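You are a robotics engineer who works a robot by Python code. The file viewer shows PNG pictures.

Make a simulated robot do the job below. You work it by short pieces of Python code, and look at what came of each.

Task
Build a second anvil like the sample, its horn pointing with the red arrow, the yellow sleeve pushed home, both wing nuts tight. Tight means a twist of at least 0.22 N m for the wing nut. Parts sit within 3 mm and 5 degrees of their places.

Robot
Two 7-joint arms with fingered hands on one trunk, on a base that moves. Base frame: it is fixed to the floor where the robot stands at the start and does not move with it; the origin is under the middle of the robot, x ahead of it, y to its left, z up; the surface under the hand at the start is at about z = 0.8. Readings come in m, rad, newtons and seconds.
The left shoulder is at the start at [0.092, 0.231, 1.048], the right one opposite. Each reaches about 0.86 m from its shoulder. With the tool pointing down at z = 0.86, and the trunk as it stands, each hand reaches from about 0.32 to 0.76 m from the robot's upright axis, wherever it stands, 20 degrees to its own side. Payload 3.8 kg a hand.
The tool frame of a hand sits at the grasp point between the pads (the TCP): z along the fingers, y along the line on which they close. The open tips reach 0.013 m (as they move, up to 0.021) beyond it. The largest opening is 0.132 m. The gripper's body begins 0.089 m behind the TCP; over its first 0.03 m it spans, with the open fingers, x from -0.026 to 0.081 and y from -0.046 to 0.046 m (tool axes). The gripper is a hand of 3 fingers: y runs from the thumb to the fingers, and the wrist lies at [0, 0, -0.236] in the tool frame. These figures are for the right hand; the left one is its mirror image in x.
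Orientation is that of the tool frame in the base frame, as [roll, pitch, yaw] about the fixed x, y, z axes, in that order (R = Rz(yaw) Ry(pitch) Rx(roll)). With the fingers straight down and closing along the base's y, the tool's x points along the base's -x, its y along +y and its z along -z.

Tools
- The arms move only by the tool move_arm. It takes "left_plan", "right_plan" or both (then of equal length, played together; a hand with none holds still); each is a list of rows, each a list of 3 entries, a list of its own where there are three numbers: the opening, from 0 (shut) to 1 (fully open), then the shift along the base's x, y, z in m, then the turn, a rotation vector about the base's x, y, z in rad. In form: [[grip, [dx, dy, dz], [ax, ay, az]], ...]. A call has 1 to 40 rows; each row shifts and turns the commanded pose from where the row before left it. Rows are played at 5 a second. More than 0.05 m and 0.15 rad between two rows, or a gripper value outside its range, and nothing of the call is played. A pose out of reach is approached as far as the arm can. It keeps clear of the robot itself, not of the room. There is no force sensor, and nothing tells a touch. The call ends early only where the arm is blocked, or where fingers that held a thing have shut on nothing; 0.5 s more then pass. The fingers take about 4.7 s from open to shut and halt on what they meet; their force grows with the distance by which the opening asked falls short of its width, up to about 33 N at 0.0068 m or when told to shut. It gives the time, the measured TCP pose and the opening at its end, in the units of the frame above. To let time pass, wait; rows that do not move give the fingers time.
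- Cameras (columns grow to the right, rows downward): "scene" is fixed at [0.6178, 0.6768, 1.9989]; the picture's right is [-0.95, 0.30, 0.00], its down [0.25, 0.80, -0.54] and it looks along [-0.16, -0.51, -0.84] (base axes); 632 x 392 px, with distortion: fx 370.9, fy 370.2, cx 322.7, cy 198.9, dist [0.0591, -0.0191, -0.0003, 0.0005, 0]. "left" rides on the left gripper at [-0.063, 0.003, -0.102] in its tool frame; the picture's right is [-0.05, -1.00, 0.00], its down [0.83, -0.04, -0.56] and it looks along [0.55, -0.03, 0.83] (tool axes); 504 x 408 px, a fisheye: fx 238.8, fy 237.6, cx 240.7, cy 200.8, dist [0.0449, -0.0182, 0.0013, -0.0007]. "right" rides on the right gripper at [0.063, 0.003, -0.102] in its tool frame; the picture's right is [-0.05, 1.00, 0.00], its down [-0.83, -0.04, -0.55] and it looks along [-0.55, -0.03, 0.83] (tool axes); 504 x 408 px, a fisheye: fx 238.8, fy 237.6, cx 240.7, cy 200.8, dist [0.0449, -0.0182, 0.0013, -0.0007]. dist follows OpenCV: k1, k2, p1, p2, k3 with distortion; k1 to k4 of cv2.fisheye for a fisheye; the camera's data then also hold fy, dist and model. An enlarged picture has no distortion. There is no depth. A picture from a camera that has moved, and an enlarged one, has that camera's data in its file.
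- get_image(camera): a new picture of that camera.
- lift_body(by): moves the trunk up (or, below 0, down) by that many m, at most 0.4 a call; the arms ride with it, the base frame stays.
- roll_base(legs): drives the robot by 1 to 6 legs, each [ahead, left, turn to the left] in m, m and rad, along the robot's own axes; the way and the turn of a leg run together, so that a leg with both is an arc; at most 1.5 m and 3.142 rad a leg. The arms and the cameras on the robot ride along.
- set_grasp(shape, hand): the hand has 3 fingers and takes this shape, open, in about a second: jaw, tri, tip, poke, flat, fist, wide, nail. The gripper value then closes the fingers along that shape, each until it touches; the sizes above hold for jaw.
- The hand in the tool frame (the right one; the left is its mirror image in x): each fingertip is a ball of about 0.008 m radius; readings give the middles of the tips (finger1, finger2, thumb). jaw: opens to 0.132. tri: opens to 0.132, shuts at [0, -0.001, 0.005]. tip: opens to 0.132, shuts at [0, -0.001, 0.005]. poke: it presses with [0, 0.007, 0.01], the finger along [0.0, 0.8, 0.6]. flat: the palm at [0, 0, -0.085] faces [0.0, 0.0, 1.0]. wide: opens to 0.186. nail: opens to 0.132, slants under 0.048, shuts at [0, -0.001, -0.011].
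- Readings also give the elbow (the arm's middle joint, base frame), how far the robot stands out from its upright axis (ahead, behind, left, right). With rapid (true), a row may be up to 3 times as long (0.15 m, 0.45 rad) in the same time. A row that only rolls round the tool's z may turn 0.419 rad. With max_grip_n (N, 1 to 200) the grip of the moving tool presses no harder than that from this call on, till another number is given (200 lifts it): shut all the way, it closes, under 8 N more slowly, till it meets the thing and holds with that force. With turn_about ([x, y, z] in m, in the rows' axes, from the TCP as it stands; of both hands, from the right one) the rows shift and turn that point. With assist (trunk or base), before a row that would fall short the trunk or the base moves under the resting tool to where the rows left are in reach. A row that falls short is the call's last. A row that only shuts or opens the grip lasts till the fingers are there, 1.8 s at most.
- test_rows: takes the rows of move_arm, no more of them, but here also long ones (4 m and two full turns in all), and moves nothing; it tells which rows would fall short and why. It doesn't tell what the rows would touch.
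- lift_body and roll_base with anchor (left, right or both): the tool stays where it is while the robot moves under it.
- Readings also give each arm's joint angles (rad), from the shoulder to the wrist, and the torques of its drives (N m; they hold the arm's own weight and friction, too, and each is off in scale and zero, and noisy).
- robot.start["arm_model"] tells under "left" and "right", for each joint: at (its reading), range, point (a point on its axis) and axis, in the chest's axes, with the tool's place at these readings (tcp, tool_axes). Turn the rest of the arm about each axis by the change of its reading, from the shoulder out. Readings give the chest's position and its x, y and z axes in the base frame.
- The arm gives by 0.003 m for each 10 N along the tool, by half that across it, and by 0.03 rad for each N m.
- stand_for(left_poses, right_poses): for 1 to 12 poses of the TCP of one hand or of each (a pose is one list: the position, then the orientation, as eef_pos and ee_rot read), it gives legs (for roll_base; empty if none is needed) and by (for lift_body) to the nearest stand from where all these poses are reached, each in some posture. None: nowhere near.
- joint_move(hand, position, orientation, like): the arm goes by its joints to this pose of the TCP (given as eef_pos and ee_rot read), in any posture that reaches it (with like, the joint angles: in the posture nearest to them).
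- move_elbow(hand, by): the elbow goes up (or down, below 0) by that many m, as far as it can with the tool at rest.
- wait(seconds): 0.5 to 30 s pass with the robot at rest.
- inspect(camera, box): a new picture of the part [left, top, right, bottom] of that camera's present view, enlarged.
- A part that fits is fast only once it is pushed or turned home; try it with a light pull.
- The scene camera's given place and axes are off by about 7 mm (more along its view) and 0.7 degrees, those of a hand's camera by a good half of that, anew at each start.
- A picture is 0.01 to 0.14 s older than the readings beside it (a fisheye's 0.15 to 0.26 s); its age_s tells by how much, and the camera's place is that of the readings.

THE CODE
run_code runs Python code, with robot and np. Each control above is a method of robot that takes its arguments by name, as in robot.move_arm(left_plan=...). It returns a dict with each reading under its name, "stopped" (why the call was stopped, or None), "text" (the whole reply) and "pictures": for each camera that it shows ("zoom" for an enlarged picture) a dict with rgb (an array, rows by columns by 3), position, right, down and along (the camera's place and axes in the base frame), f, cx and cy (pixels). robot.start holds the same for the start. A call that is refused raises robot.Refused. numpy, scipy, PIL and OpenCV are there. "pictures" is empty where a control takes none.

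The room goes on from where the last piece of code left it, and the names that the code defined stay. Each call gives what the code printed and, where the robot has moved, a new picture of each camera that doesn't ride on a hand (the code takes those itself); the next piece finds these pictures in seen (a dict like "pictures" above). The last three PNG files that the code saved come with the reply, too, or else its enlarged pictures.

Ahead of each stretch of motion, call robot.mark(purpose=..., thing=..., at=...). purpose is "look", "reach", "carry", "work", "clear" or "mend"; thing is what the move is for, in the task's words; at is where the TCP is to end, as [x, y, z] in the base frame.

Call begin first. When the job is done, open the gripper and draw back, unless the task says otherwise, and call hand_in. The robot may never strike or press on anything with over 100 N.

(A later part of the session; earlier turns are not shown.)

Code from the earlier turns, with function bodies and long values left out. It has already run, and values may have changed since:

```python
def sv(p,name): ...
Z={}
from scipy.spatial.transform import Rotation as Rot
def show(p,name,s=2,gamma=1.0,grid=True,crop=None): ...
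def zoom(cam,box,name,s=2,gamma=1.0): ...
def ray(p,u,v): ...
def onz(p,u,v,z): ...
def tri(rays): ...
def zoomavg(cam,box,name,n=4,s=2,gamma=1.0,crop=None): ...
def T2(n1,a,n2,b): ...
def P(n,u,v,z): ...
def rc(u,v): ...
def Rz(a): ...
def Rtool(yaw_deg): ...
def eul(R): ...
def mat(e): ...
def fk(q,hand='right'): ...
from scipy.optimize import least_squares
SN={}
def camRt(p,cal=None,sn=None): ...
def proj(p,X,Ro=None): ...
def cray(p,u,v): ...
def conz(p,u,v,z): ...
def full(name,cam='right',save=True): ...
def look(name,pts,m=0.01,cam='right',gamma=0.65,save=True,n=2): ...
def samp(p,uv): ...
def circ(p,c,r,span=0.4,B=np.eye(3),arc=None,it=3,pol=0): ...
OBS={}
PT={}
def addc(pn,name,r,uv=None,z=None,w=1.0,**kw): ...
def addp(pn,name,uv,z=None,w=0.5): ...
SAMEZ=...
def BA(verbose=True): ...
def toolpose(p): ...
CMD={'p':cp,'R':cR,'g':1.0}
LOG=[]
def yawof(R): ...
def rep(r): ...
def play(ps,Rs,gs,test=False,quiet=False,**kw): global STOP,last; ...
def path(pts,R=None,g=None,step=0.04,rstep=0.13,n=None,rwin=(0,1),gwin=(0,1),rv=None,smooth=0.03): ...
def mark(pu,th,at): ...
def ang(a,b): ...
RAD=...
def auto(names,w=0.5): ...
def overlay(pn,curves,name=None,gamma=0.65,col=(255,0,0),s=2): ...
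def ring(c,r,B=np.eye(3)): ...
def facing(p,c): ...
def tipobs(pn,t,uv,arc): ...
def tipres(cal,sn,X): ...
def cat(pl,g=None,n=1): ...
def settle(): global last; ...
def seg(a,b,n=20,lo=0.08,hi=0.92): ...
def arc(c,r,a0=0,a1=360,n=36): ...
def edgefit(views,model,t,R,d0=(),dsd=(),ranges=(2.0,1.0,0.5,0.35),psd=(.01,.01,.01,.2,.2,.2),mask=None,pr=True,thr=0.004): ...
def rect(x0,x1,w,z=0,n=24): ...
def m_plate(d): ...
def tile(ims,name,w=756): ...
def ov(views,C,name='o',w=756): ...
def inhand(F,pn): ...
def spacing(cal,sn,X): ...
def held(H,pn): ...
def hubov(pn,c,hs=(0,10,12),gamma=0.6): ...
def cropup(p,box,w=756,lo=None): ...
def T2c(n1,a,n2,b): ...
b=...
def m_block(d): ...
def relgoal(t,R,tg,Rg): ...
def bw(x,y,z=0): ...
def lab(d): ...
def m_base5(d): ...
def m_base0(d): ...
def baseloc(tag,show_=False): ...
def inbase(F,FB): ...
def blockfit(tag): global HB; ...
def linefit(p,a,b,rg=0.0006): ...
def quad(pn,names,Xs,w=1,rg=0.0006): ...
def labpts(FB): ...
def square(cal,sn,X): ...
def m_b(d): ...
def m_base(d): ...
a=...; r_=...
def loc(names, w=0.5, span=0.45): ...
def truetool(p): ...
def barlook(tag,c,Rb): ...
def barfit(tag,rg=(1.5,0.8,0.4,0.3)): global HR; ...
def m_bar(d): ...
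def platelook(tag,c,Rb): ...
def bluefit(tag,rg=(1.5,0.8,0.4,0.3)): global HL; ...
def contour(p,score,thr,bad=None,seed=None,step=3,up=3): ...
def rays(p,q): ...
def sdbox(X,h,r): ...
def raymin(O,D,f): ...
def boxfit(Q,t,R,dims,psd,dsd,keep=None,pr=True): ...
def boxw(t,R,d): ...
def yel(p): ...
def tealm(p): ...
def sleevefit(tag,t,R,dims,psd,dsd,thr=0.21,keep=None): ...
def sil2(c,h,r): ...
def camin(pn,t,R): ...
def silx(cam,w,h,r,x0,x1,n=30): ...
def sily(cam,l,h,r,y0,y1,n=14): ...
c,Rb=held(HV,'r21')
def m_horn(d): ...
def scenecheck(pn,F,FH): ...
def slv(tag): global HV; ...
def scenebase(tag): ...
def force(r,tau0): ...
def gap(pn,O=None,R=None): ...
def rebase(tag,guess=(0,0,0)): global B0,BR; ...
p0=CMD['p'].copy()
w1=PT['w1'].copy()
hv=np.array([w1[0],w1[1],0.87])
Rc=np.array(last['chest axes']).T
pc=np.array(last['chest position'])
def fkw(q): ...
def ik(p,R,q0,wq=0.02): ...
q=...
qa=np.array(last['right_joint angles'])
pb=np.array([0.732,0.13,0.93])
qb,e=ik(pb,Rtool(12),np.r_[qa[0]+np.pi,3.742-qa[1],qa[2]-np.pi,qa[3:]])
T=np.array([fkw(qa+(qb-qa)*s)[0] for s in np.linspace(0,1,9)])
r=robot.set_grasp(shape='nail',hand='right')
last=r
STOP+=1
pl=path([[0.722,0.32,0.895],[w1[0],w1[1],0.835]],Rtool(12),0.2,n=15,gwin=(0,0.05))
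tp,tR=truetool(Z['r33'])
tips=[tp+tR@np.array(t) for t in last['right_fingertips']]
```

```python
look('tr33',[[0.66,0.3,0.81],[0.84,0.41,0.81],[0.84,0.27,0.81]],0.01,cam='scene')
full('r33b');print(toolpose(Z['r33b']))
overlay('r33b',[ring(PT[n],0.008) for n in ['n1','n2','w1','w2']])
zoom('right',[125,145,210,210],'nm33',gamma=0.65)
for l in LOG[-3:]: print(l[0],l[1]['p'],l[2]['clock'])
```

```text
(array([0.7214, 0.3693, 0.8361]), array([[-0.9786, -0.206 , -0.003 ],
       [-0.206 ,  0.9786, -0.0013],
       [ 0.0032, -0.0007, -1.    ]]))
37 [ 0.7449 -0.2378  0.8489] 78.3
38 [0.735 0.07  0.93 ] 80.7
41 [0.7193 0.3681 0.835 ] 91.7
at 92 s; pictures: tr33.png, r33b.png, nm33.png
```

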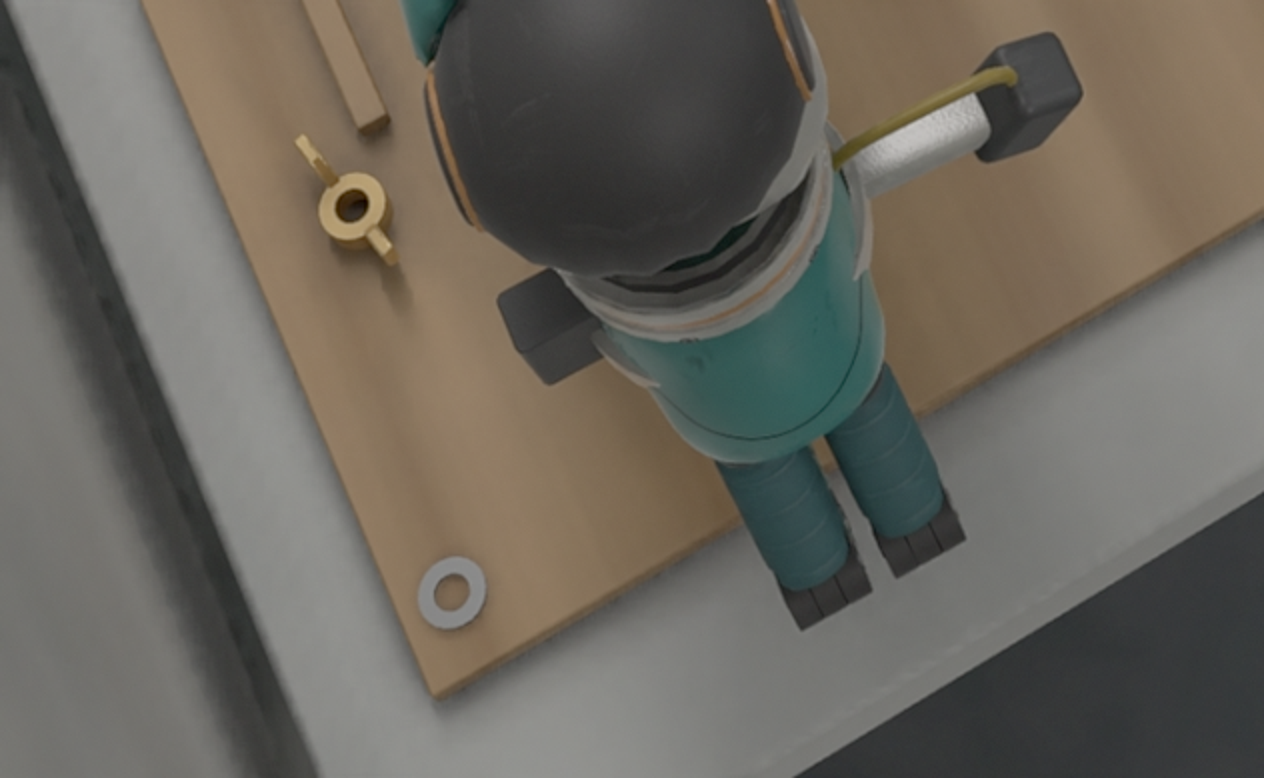

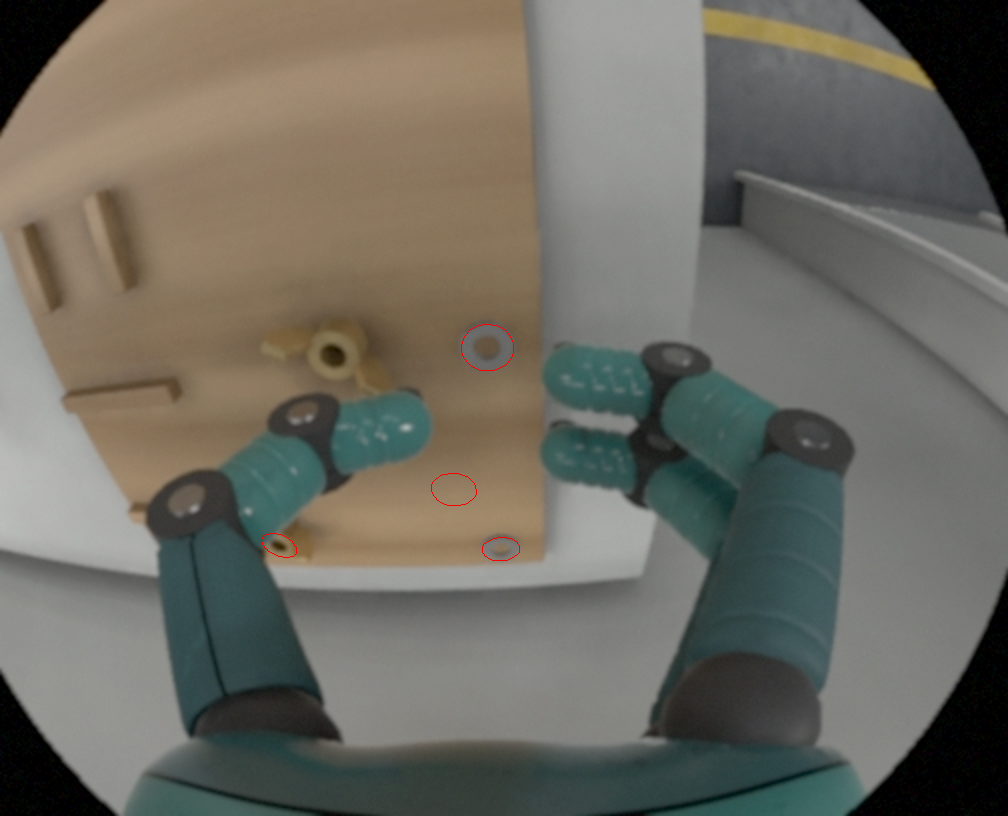

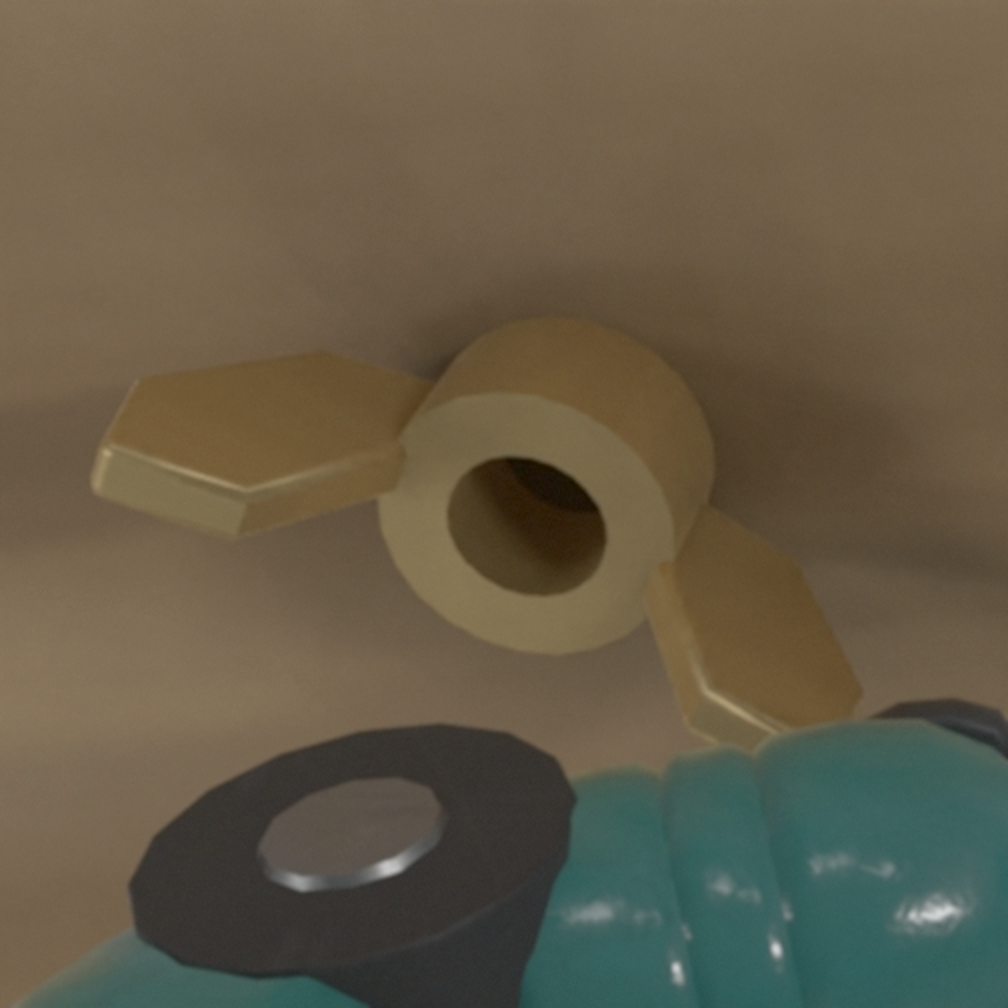

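```python
N2OLD=PT['n2'].copy()
q,c,r_,e=circ(Z['nm33'],conz(Z['nm33'],527/2,525/2,N2OLD[2]),0.0042);PT['m2']=c;RAD['m2']=0.0042;print(c,r_,e,np.linalg.norm(c-N2OLD),Rz(np.radians(12)).T@(c-w1))
a=conz(Z['nm33'],400/2,468/2,c[2]);b=conz(Z['nm33'],660/2,580/2,c[2]);print('wing dir',np.degrees(np.arctan2(*(b-a)[1::-1])))
RL=mat(last['left_ee_rot']);tl=[np.array(last['left_eef_pos'])+RL@np.array(t) for t in last['left_fingertips']]
look('lh',tl[:2],0.015,cam='scene',gamma=0.5,n=4)
look('thn',tips[2],0.009,gamma=0.5,n=4,save=False);look('fin',tips[1],0.009,gamma=0.5,n=4,save=False);look('fin0',tips[0],0.009,gamma=0.5,n=4,save=False)
ov(['thn','fin','fin0'],[],w=600)
```

```text
Traceback (most recent call last):
  File "code66", line 2, in <module>
    q,c,r_,e=circ(Z['nm33'],conz(Z['nm33'],527/2,525/2,N2OLD[2]),0.0042);PT['m2']=c;RAD['m2']=0.0042;print(c,r_,e,np.linalg.norm(c-N2OLD),Rz(np.radians(12)).T@(c-w1))
                            ~~~~^^^^^^^^^^^^^^^^^^^^^^^^^^^^^^^^
  File "code14", line 31, in conz
    o,d=cray(p,u,v);return o+d*(z-o[2])/d[2]
        ~~~~^^^^^^^
  File "code14", line 29, in cray
    R,o=camRt(p);d=R@np.array([(u-p['cx'])/p['f'],(v-p['cy'])/p['f'],1]);return o,d/np.linalg.norm(d)
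        ~~~~~^^^
  File "code14", line 12, in camRt
    R=p['_R'];o=np.array(p['position'],float);c=cal[p['cam']]
                                                    ~^^^^^^^
KeyError: 'cam'
at 92 s; pictures: none, as the robot has not moved
```

```python
Z['nm33'].update(cam='right',stop=STOP)
q,c,r_,e=circ(Z['nm33'],conz(Z['nm33'],527/2,525/2,N2OLD[2]),0.0042);PT['m2']=c;RAD['m2']=0.0042;print(c,r_,e,np.linalg.norm(c-N2OLD),Rz(np.radians(12)).T@(c-w1))
a=conz(Z['nm33'],400/2,468/2,c[2]);b=conz(Z['nm33'],660/2,580/2,c[2]);print('wing dir',np.degrees(np.arctan2(*(b-a)[1::-1])))
RL=mat(last['left_ee_rot']);tl=[np.array(last['left_eef_pos'])+RL@np.array(t) for t in last['left_fingertips']]
look('lh',tl[:2],0.015,cam='scene',gamma=0.5,n=4)
look('thn',tips[2],0.009,gamma=0.5,n=4,save=False);look('fin',tips[1],0.009,gamma=0.5,n=4,save=False);look('fin0',tips[0],0.009,gamma=0.5,n=4,save=False)
ov(['thn','fin','fin0'],[],w=600)
```

```text
[0.7244 0.3224 0.8184] 0.004288462291677155 0.014684790645398162 0.06347472658998825 [-0.0044 -0.0457  0.0084]
wing dir 71.07039870271218
at 92 s; pictures: lh.png, o.png
```

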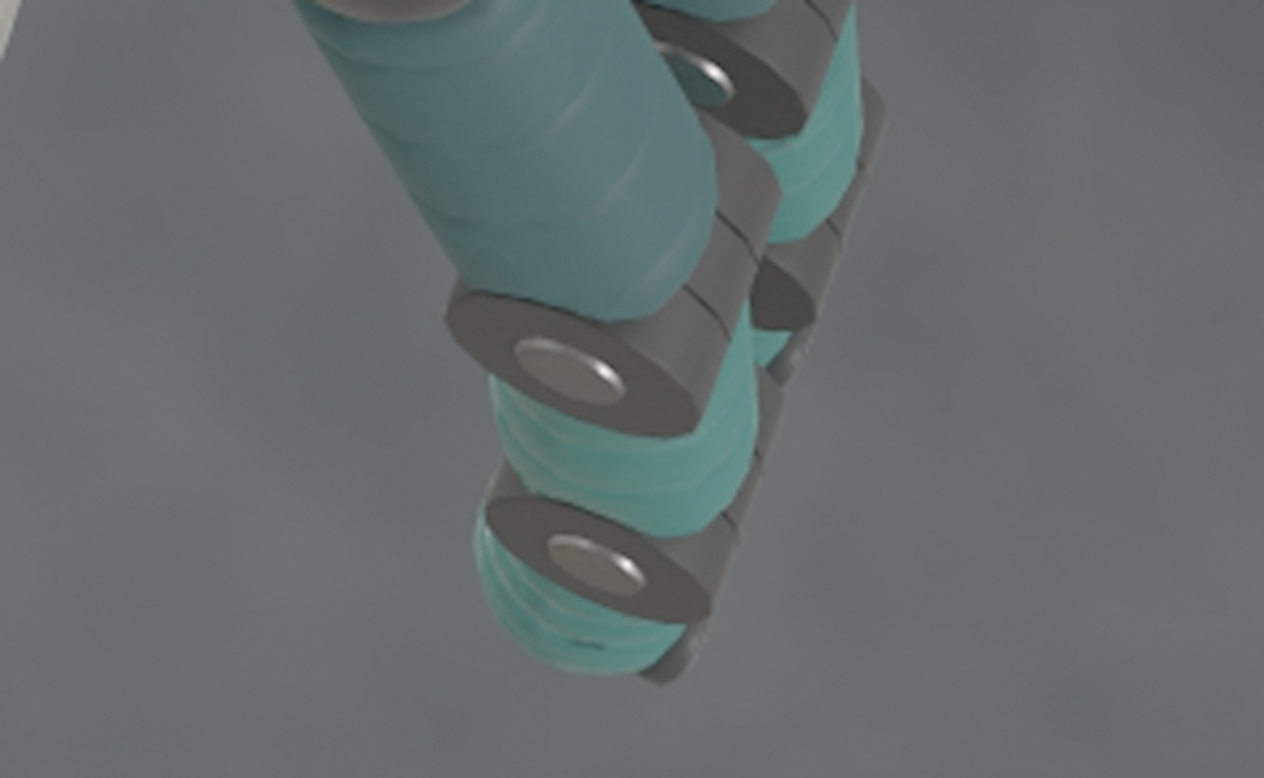

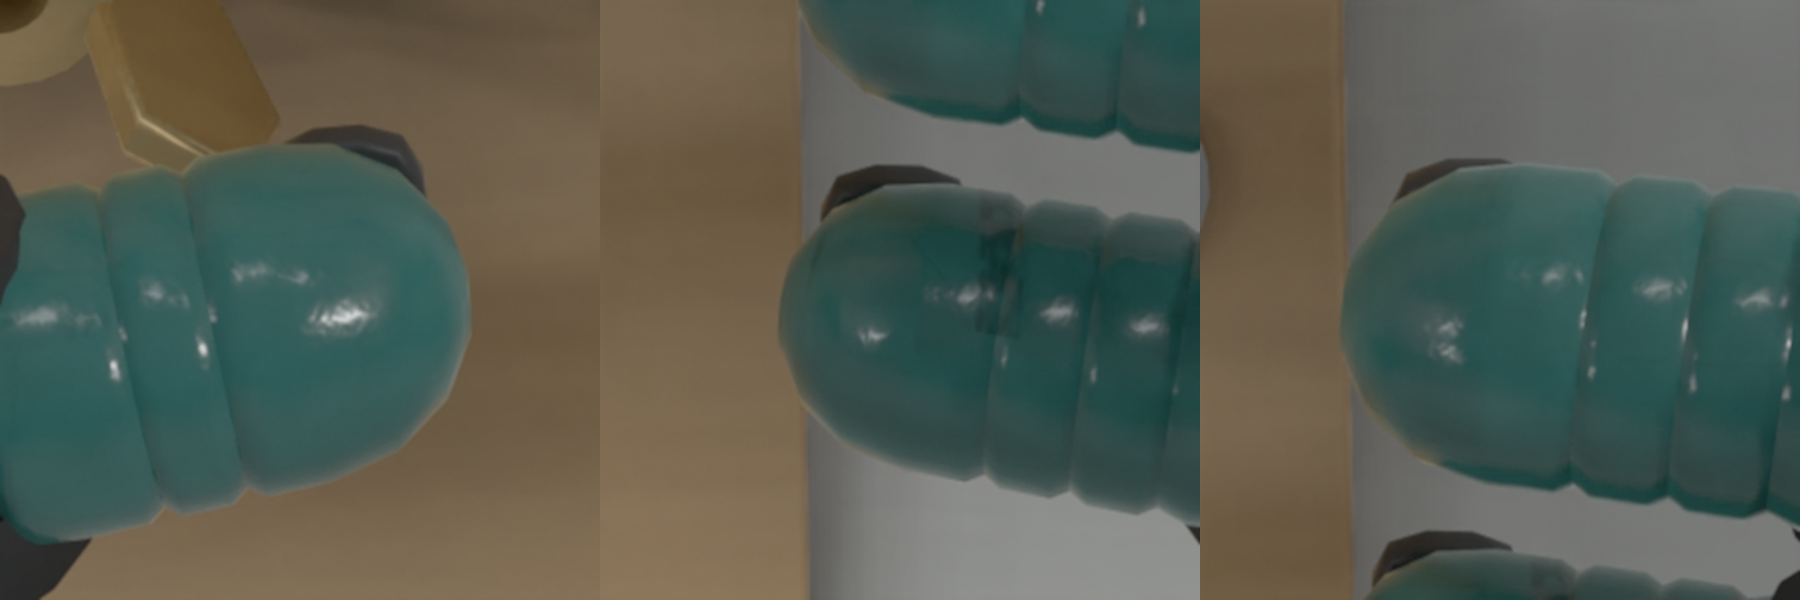

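```python
Rw=Rtool(12-92);gw=w1+Rw@[0.006,0.0008,0];gw[2]=0.814
mark('reach','first washer',[gw[0],gw[1],0.807])
p0=CMD['p'].copy()
pl=path([[gw[0],gw[1],0.835]],Rw,rstep=0.33)
ps,Rs,gs=pl;n=len(ps);ps=ps.copy();f=np.array([np.linalg.norm(Rot.from_matrix(R@CMD['R'].T).as_rotvec()) for R in Rs])/np.radians(92)
ps[:,2]=0.835-0.012*np.clip((f-0.55)/0.45,0,1)
ps=np.vstack([ps,gw+[0,0,0.003],gw]);Rs=Rs+[Rw]*2;gs=np.r_[gs,0.2,0.2]
try:
    play(ps,Rs,gs,test=True)
except robot.Refused as e: print('refused',e)
```

```text
9 rows every row is in reach
right fingertips at the last pose, as now bent (base frame): [[0.738, 0.39, 0.824], [0.742, 0.366, 0.824], [0.697, 0.371, 0.825]]
at 92 s; pictures: scene
```

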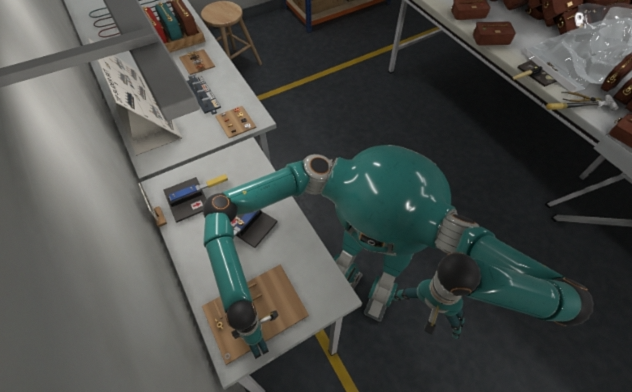

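```python
try:
    play(*cat((ps,Rs,gs),n=2))
except robot.Refused as e:
    print('refused',e)
    ps,Rs,gs=path([[gw[0],gw[1],0.835]],Rw,rstep=0.145);f=np.array([np.linalg.norm(Rot.from_matrix(R@CMD['R'].T).as_rotvec()) for R in Rs])/np.radians(92)
    ps[:,2]=0.835-0.021*np.clip((f-0.55)/0.45,0,1);play(*cat((ps,Rs,gs),n=2))
full('r34');auto(['w1','n1']);OBS[('nm33','m2')]=(q,0.5);addc('w1_41','w1',0.008,w=0.5,span=0.25);auto(['m2']);SAMEZ.append(('m2','n1'));BA(False)
tp,tR=truetool(Z['r34']);print('washer in tool',tR.T@(PT['w1']-tp)*1e3)
tips=[tp+tR@np.array(t) for t in last['right_fingertips']]
look('nl34',tips,0.012,save=False);overlay('nl34',[ring(t,0.008,facing(Z['nl34'],t)) for t in tips]+[ring(PT['w1'],0.008)])
```

```text
refused row 4 steps farther than a row can; nothing moved
t 94.8 stopped None | pos [0.7193 0.3747 0.8134] err mm [ 0.3  0.6 -0.6] rot err mrad [-2.  2. -3.] yaw -80.2 w 0.025
   q [2.213, 1.016, -1.66, 1.492, 1.827, -1.368, 1.492] tau [17.25, 4.87, 7.38, -0.6, -0.07, 0.04, -0.07] tips [[0.0117, 0.021, -0.0104], [-0.0119, 0.0199, -0.0092], [-0.001, -0.022, -0.0109]]
w1_42 w1 [485.8 524.6] [0.7185 0.3677 0.81  ] r 6.26 e 0.199
n1_42 n1 [488.3 503.2] [0.8199 0.2944 0.8184] r 3.40 e 0.177
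w1_41 w1 [529.8 553.3] [0.7193 0.3681 0.81  ] r 8.05 e 0.024
m2_42 m2 [468.8 490. ] [0.7228 0.3236 0.8184] r 3.78 e 0.135
cost 70.02807574897957 343 
scene [ 2.1262 -1.9414  0.6633  8.4695  4.7335 -8.0656] 
right [  0.4666  -2.0795  -5.0284   1.5393 -10.9404  -0.2065] +- [0.2485 0.2567 0.3943 0.9205 0.9039 0.7629]
big nm33 m2 4.372231214675076
seen tool [0.7206 0.374  0.8161] minus cmd mm [ 1.55 -0.07  2.12] rot mrad [-4.6  2.3 -5. ]
washer in tool [-5.3761 -2.5844  5.4658]
at 95 s; pictures: scene, r34.png, nl34.png
```

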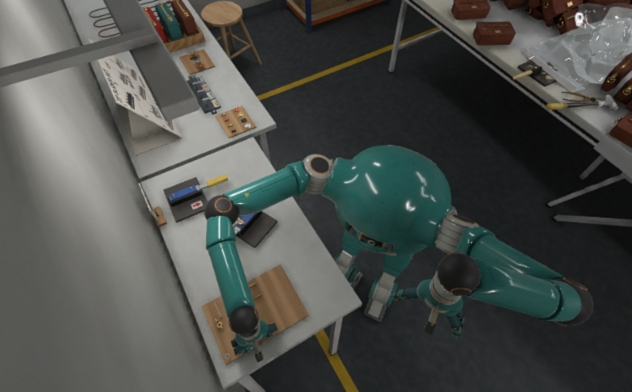

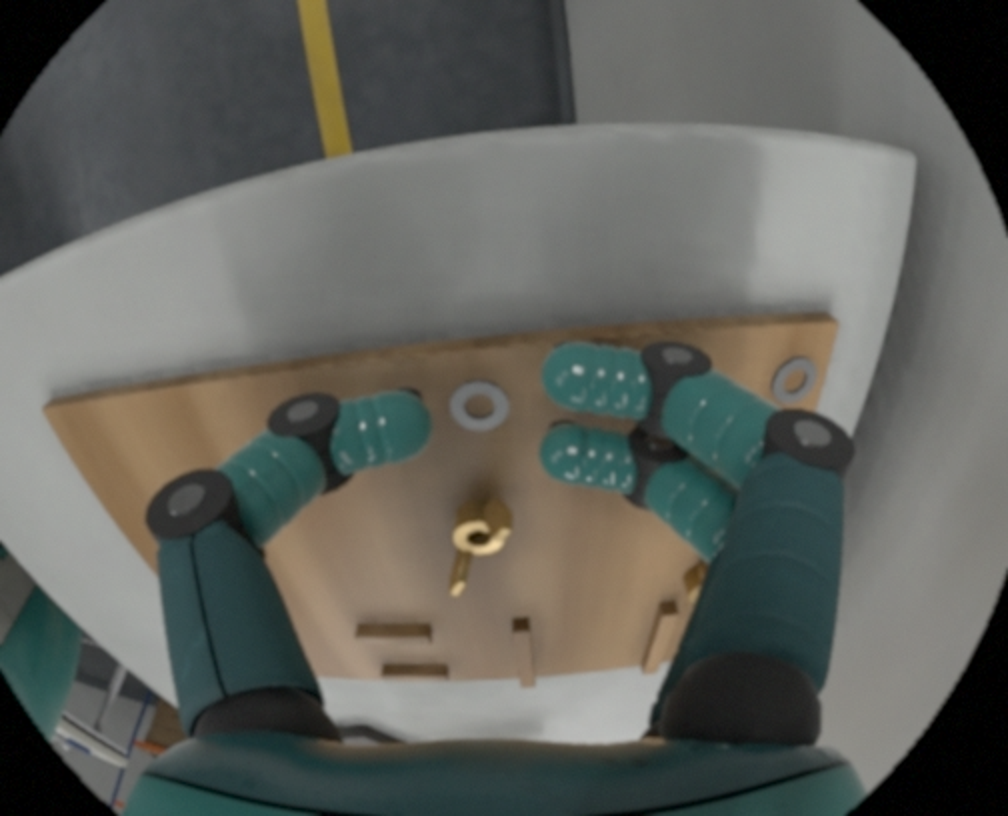

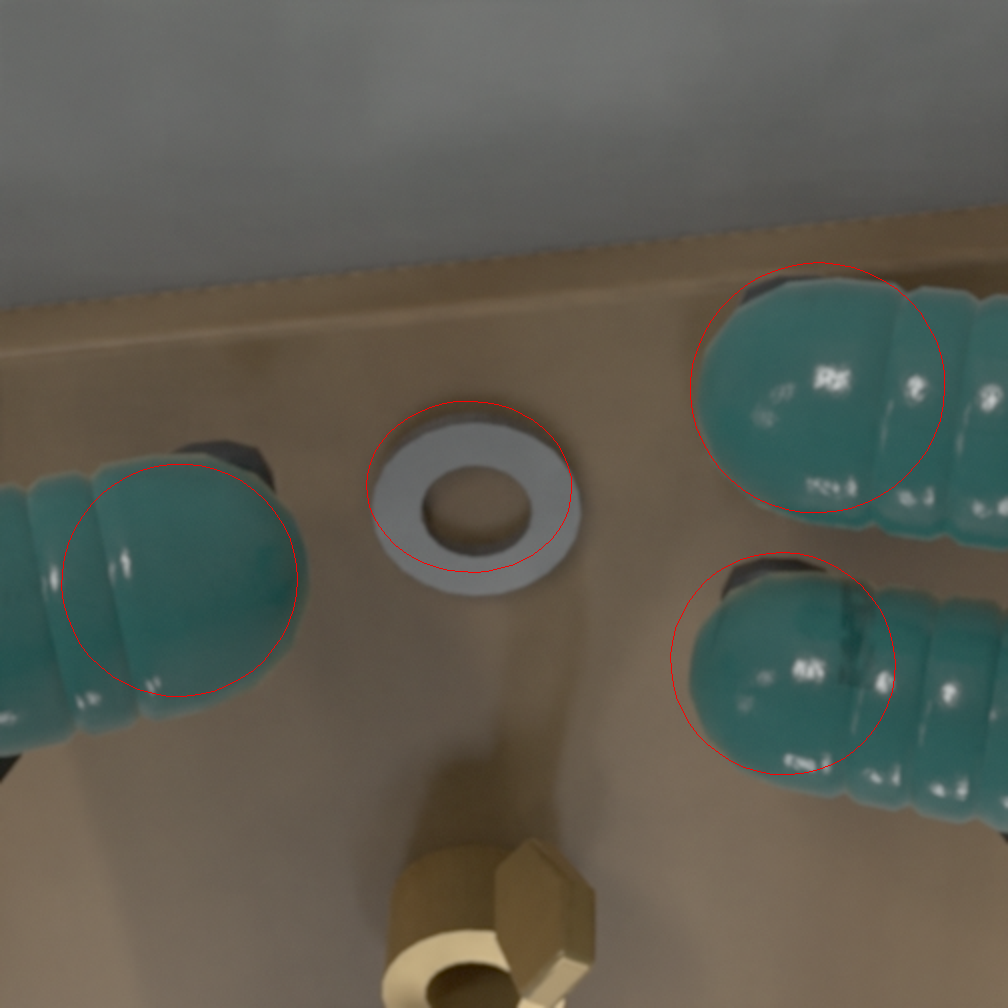

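```python
for n in ['w1','n1','m2']: del OBS[(n+'_42',n)]
SN.pop(42);SAMEZ.remove(('m2','n1'));SAMEZ.append(('m2','n1'));BA(False)
def findc(p,c0,r0,B=np.eye(3),rng=0.003,span=0.25,arc=None):
    best=None
    g=[(0,0)]+[(rr*np.cos(a),rr*np.sin(a)) for rr in (rng/2,rng) for a in np.arange(8)*np.pi/4]
    for dx,dy in g:
        q,c,r,e=circ(p,c0+B@[dx,dy,0],r0,span=span,B=B,arc=arc);sc_=e+0.3*abs(r-r0)*1e3
        if best is None or sc_<best[0]:best=(sc_,q,c,r,e)
        if sc_<0.08:break
    return best
def auto(names,w=0.5):
    for n in names:
        pn='%s_%d'%(n,STOP);p=look(pn,PT[n],0.012,save=False);s,q,c,r,e=findc(p,PT[n],RAD[n],span=0.2 if n[0]=='w' else 0.35)
        print(pn,c,'r %.2f e %.3f'%(r*1e3,e),'OK' if s<0.13 else 'REJECT')
        if s<0.13:OBS[(pn,n)]=(q,w)
auto(['w1','w2','m2']);BA(False)
tp,tR=truetool(Z['r34']);print('washer in tool',tR.T@(PT['w1']-tp)*1e3,SN[42]*1e3)
tips=[tp+tR@np.array(t) for t in last['right_fingertips']]
overlay('nl34',[ring(t,0.008,facing(Z['nl34'],t)) for t in tips]+[ring(PT['w1'],0.008)]);print(PT['w1'],PT['w2'],PT['m2'])
```

```text
cost 45.05670349004129 331 
scene [ 0.7545 -1.8468  0.01    8.5489  5.6821 -7.9395] 
right [  0.3203  -1.9346  -4.883    2.2118 -11.0716  -0.2562] +- [0.2916 0.2667 0.4371 0.92   0.9131 0.7898]
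w1_42 [0.7192 0.366  0.8102] r 8.18 e 0.024 OK
w2_42 [0.8143 0.3869 0.8102] r 8.16 e 0.023 OK
m2_42 [0.7243 0.3195 0.8186] r 4.35 e 0.024 OK
cost 52.820099214178384 343 
scene [ 1.6805 -2.2488  0.8162  8.3526  5.0265 -7.6681] 
right [  0.261   -2.1388  -5.153    1.5819 -11.0056  -0.1697] +- [0.2482 0.2606 0.3883 0.8909 0.8984 0.7618]
seen tool [0.7203 0.3745 0.8145] minus cmd mm [1.34 0.41 0.46] rot mrad [-3.5  2.9 -3.9]
washer in tool [-6.1869 -2.2848  3.667 ] [ 0.1007  0.3638 -1.4405  0.5849  0.3305  0.3334]
[0.7191 0.368  0.8108] [0.8125 0.3885 0.8108] [0.7241 0.3225 0.8193]
at 95 s; pictures: nl34.png
```

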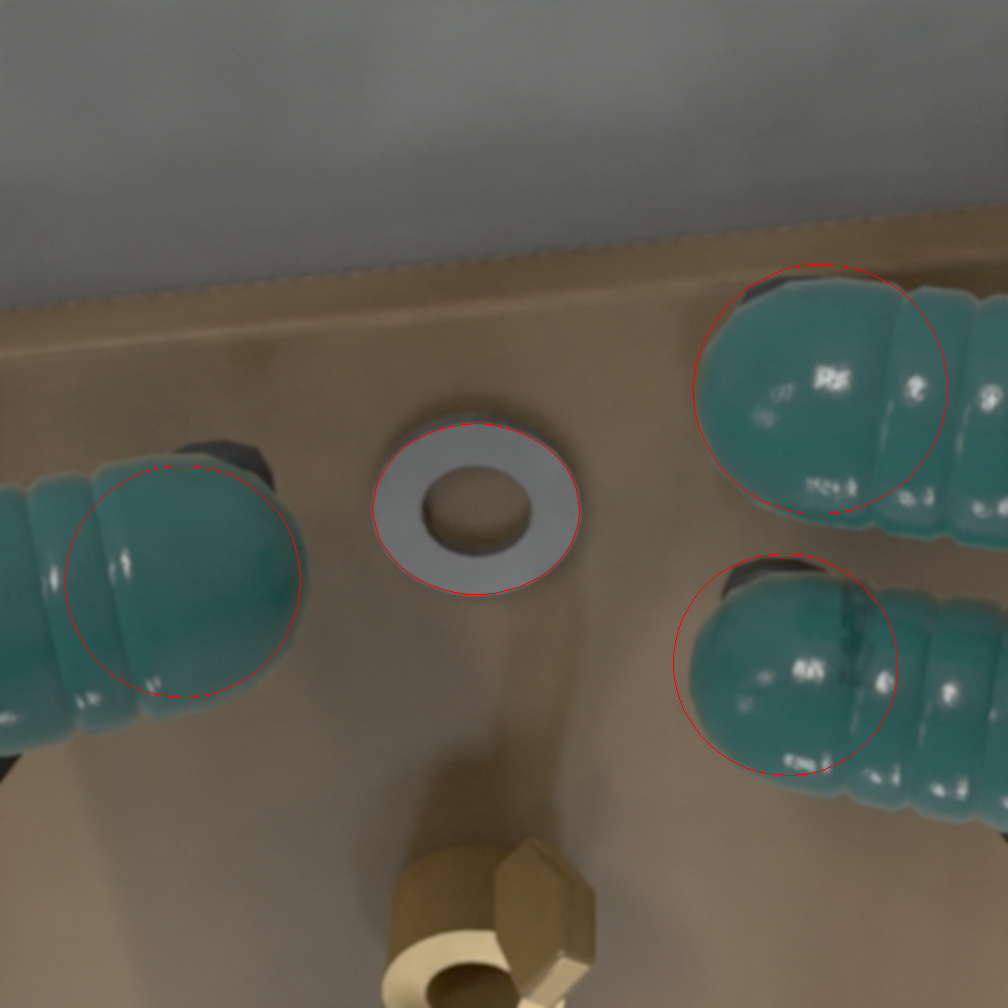

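```python
tau0=np.array(last['right_joint torques'])
g=CMD['p']+tR[:,1]*(-0.0018)
zs=(0.003,0.0055,0.007,0.007,0.007)
play([g-[0,0,z] for z in zs],[CMD['R']]*5,[0.2]*5);force(last,tau0)
def washer(tag,c0,R0=np.eye(3),psd=(.003,.003,.003,.003,.003,1e-5),rg=(1.5,0.8,0.4,0.3),find=True):
    pn='wa'+tag;p=look(pn,c0,0.016,save=False,n=3)
    if find: s,q,c0,r,e=findc(p,c0,0.0042,span=0.3)
    F=edgefit([pn],lambda d:[arc([0,0,0],0.00803,n=60),arc([0,0,0],d[0],n=40)],c0,R0,[0.0042],[.0002],ranges=rg,psd=psd);ov([pn],F['C'],w=900);H=inhand(F,pn);return F,H
F,HW=washer('35',PT['w1'])
```

```text
t 95.9 stopped None | pos [0.7165 0.3735 0.8058] err mm [-0.7 -0.3 -1.2] rot err mrad [-2.  3. -0.] yaw -80.0 w 0.025
   q [2.201, 1.012, -1.662, 1.501, 1.817, -1.354, 1.499] tau [16.78, 4.57, 6.9, -0.92, -0.06, 0.07, -0.01] tips [[0.0117, 0.021, -0.0104], [-0.0119, 0.0199, -0.0092], [-0.001, -0.022, -0.0109]]
push N (base axes) [ 0.1  0.1 -1.1]
fit t [0.7181 0.3683 0.811 ] rpy deg [-0.04  0.01 -0.  ] dims [4.3] n 100 med 0.012 mm sd [0.02 0.12 0.17 2.59 2.61 0.01]
in hand t mm [ 6.08 -0.15  3.93] rpy [ 0.25 -0.08 80.07]
at 96 s; pictures: scene, o.png
```

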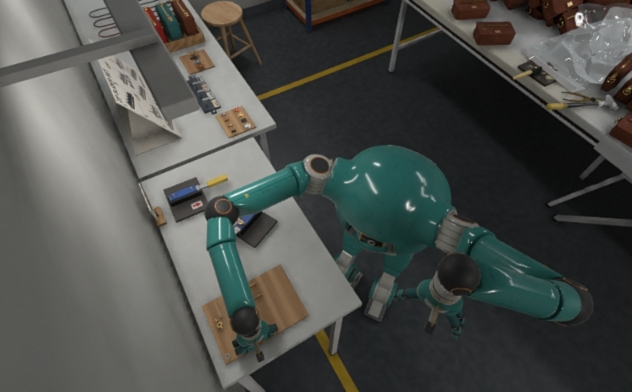

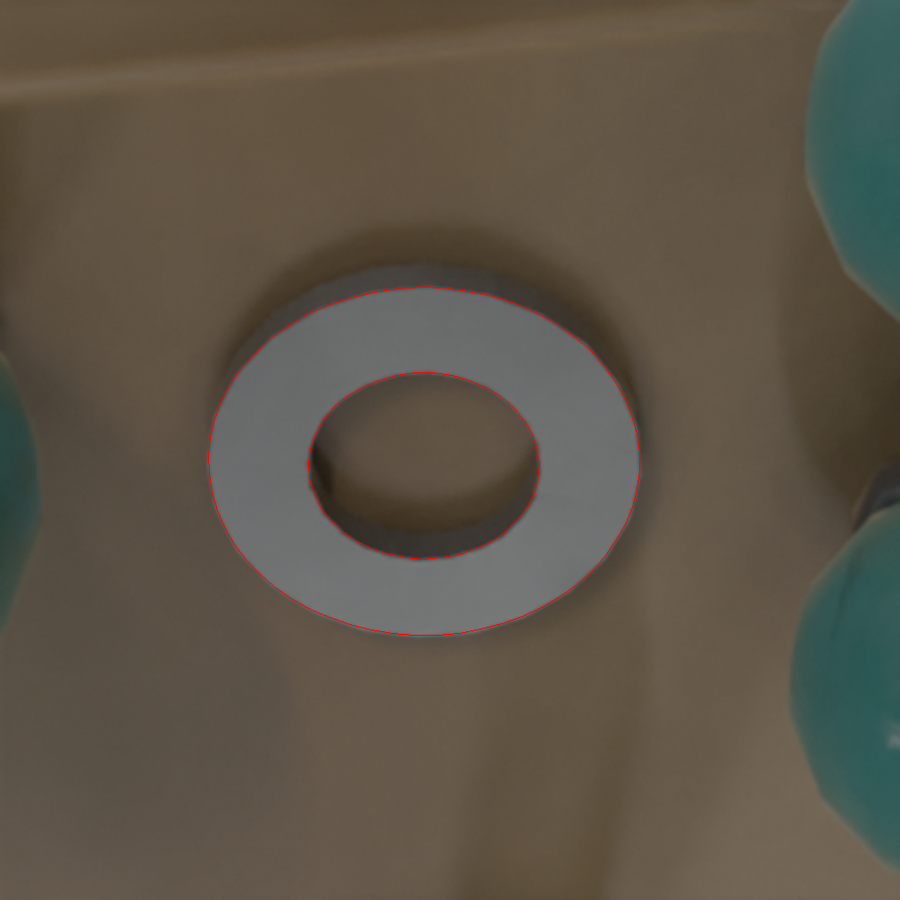

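```python
def tipsee(tag,prev=None):
    full('r'+tag,save=False);tp,tR=toolpose(Z['r'+tag]);tips=[tp+tR@np.array(t) for t in last['right_fingertips']]
    pn='nl'+tag;look(pn,tips,0.012,save=True);out=[]
    for t,a,r0 in [(tips[0],(90,215),.0075),(tips[1],(90,205),.0075),(tips[2],(-30,90),.0083)]:
        Bf=facing(Z[pn],t);q,c,r_,e=circ(Z[pn],t,r0,span=0.25,B=Bf,arc=a);out.append(np.r_[tR.T@(c-tp)*1e3,r_*1e3,e])
    print(np.round(out,2))
Z['nl34']['stop']=None;tp,tR=toolpose(Z['nl34'])
for t,a,r0 in zip(last['right_fingertips'],[(90,215),(90,205),(-30,90)],[.0075,.0075,.0083]):
    t=tp+tR@np.array(t);Bf=facing(Z['nl34'],t);q,c,r_,e=circ(Z['nl34'],t,r0,span=0.25,B=Bf,arc=a);print(np.round(np.r_[tR.T@(c-tp)*1e3,r_*1e3,e],2))
tipsee('35')
```

```text
[ 11.45  21.45 -10.63   8.15   0.05]
[-12.48  20.9   -9.85   7.86   0.05]
[ -0.61 -22.67 -10.79   9.11   0.05]
[[ 11.27  21.46 -10.74   8.17   0.05]
 [-12.55  20.79  -9.89   7.73   0.04]
 [ -0.65 -22.67 -10.83   9.08   0.06]]
at 96 s; pictures: nl35.png
```

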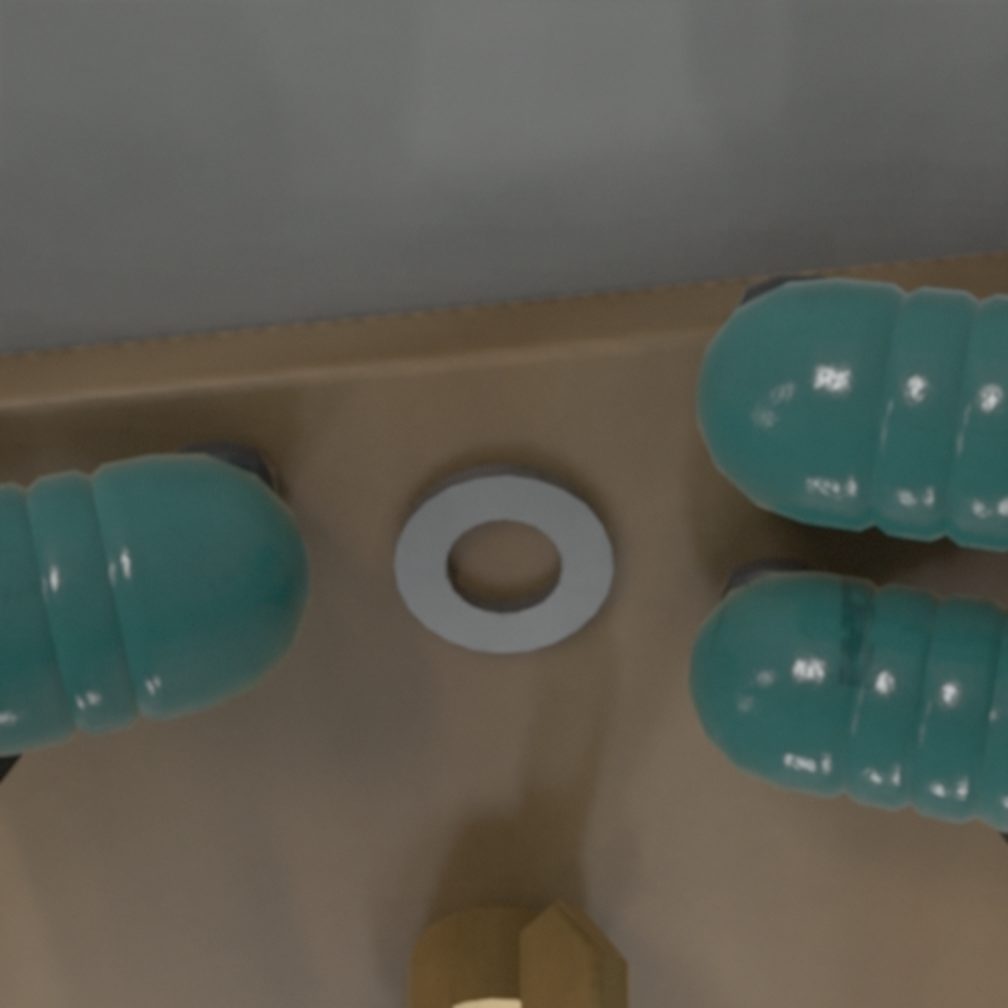

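```python
g=CMD['p']-[0,0,0.0011]
play([g,g],[CMD['R']]*2,[0.2,0.2]);force(last,tau0)
play([g],[CMD['R']],[0.0],max_grip_n=5);force(last,tau0)
full('r36');tp,tR=toolpose(Z['r36']);look('wa36',tp+tR@[-0.004,0,-0.005],0.02)
```

```text
t 96.4 stopped None | pos [0.7163 0.374  0.8053] err mm [-0.9  0.2 -0.6] rot err mrad [-2.  3. -0.] yaw -80.0 w 0.025
   q [2.199, 1.012, -1.662, 1.501, 1.815, -1.353, 1.499] tau [16.54, 4.58, 6.93, -1.13, -0.07, 0.09, 0.08] tips [[0.0117, 0.021, -0.0104], [-0.0119, 0.0199, -0.0092], [-0.001, -0.022, -0.0109]]
push N (base axes) [ 0.2  0.2 -1.3]
t 98.0 stopped None | pos [0.7161 0.3739 0.8054] err mm [-1.1  0.1 -0.5] rot err mrad [-2.  3. -0.] yaw -80.0 w 0.0042
   q [2.199, 1.012, -1.662, 1.501, 1.815, -1.354, 1.501] tau [16.69, 4.91, 7.42, -0.59, -0.18, 0.01, 0.0] tips [[0.0119, 0.0066, -0.0127], [-0.0121, 0.0122, -0.01], [0.0003, -0.0147, -0.0113]]
push N (base axes) [ 0.4 -0.1 -0.8]
at 98 s; pictures: scene, r36.png, wa36.png
```

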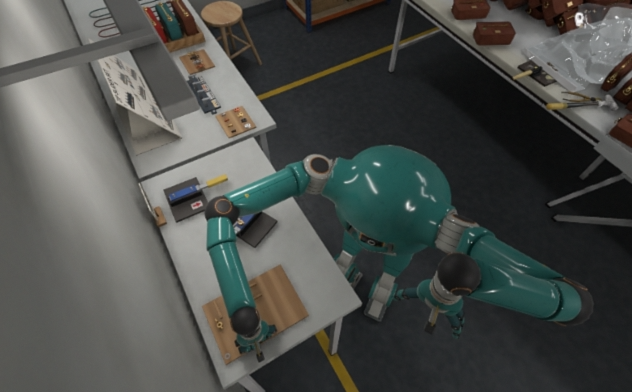

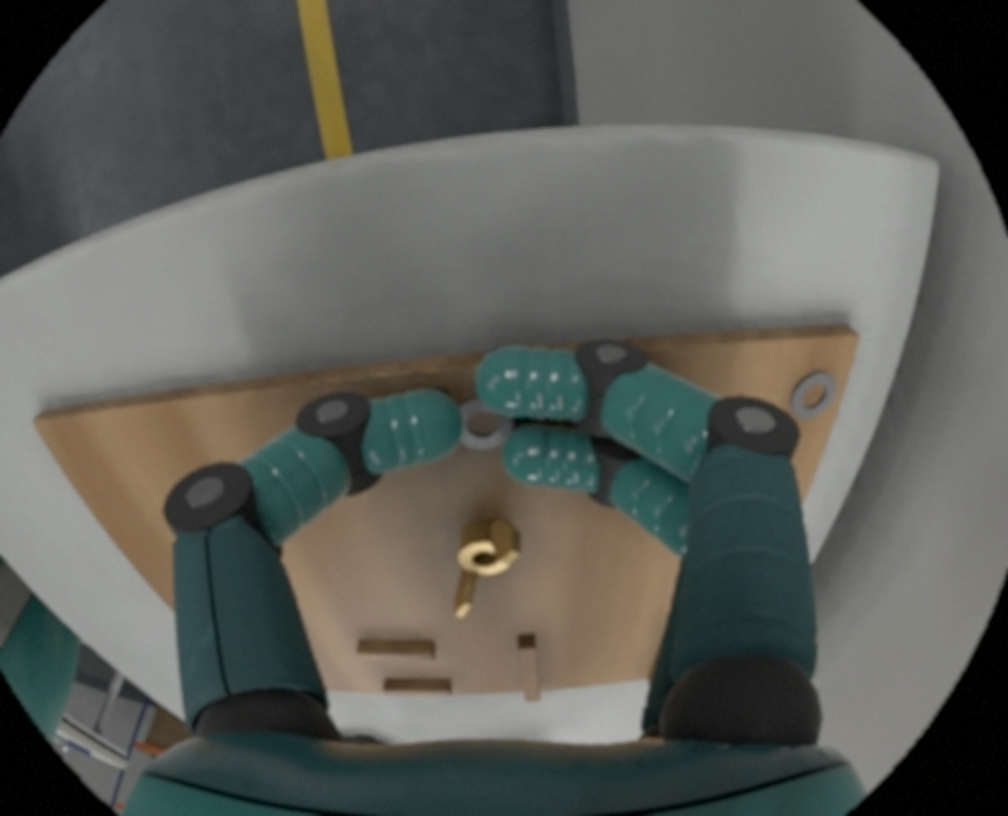

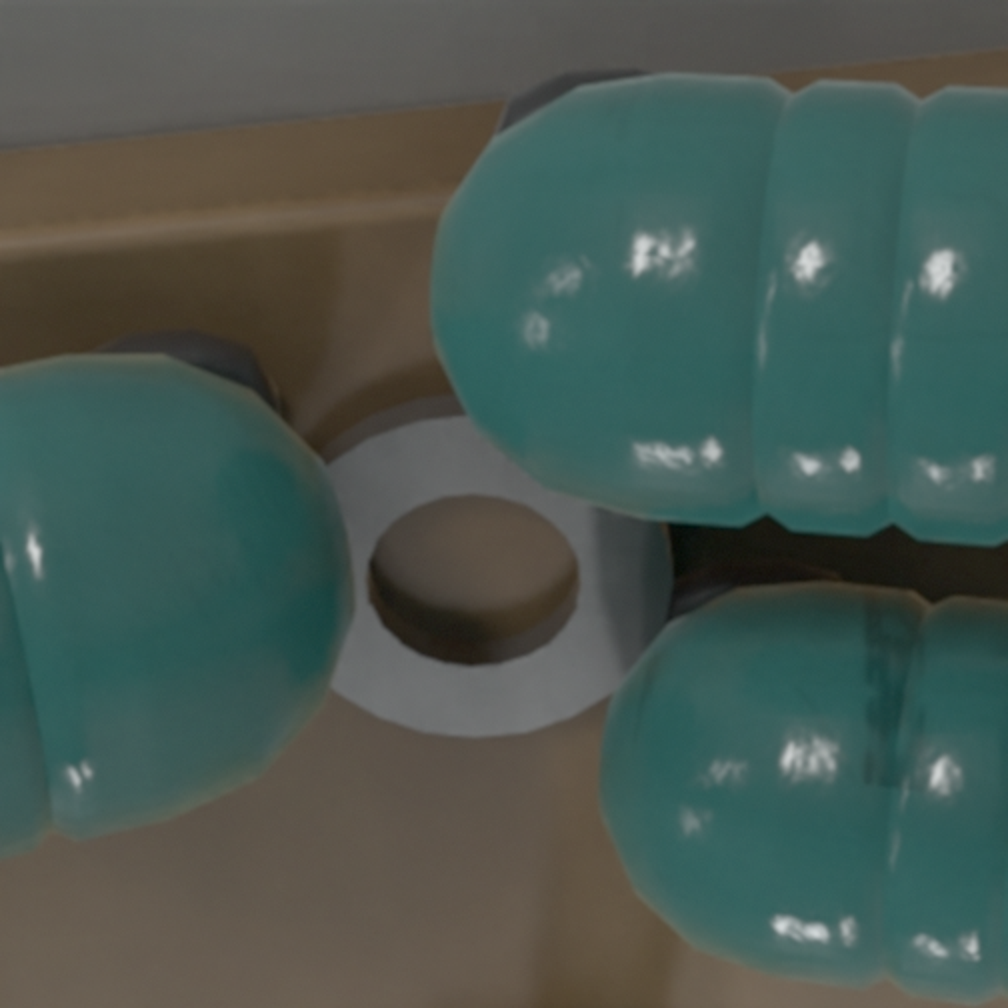

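```python
mark('carry','first washer',bw(0.027,0.001,0.04))
g=CMD['p'].copy();zs=(0.003,0.009,0.016,0.024,0.03,0.03)
play([g+[0,0,z] for z in zs],[CMD['R']]*len(zs),[0]*len(zs))
full('r37',save=False);tp,tR=toolpose(Z['r37']);look('wa37',tp+tR@[-0.004,0,-0.005],0.02)
```

```text
t 99.4 stopped None | pos [0.7167 0.3738 0.8359] err mm [-0.5  0.  -0. ] rot err mrad [-2.  3. -0.] yaw -80.0 w 0.004
   q [2.26, 1.026, -1.669, 1.494, 1.859, -1.395, 1.487] tau [17.09, 3.85, 7.4, -1.55, 0.06, 0.02, 0.01] tips [[0.0119, 0.0066, -0.0127], [-0.0121, 0.0122, -0.01], [0.0003, -0.0147, -0.0113]]
at 99 s; pictures: scene, wa37.png
```

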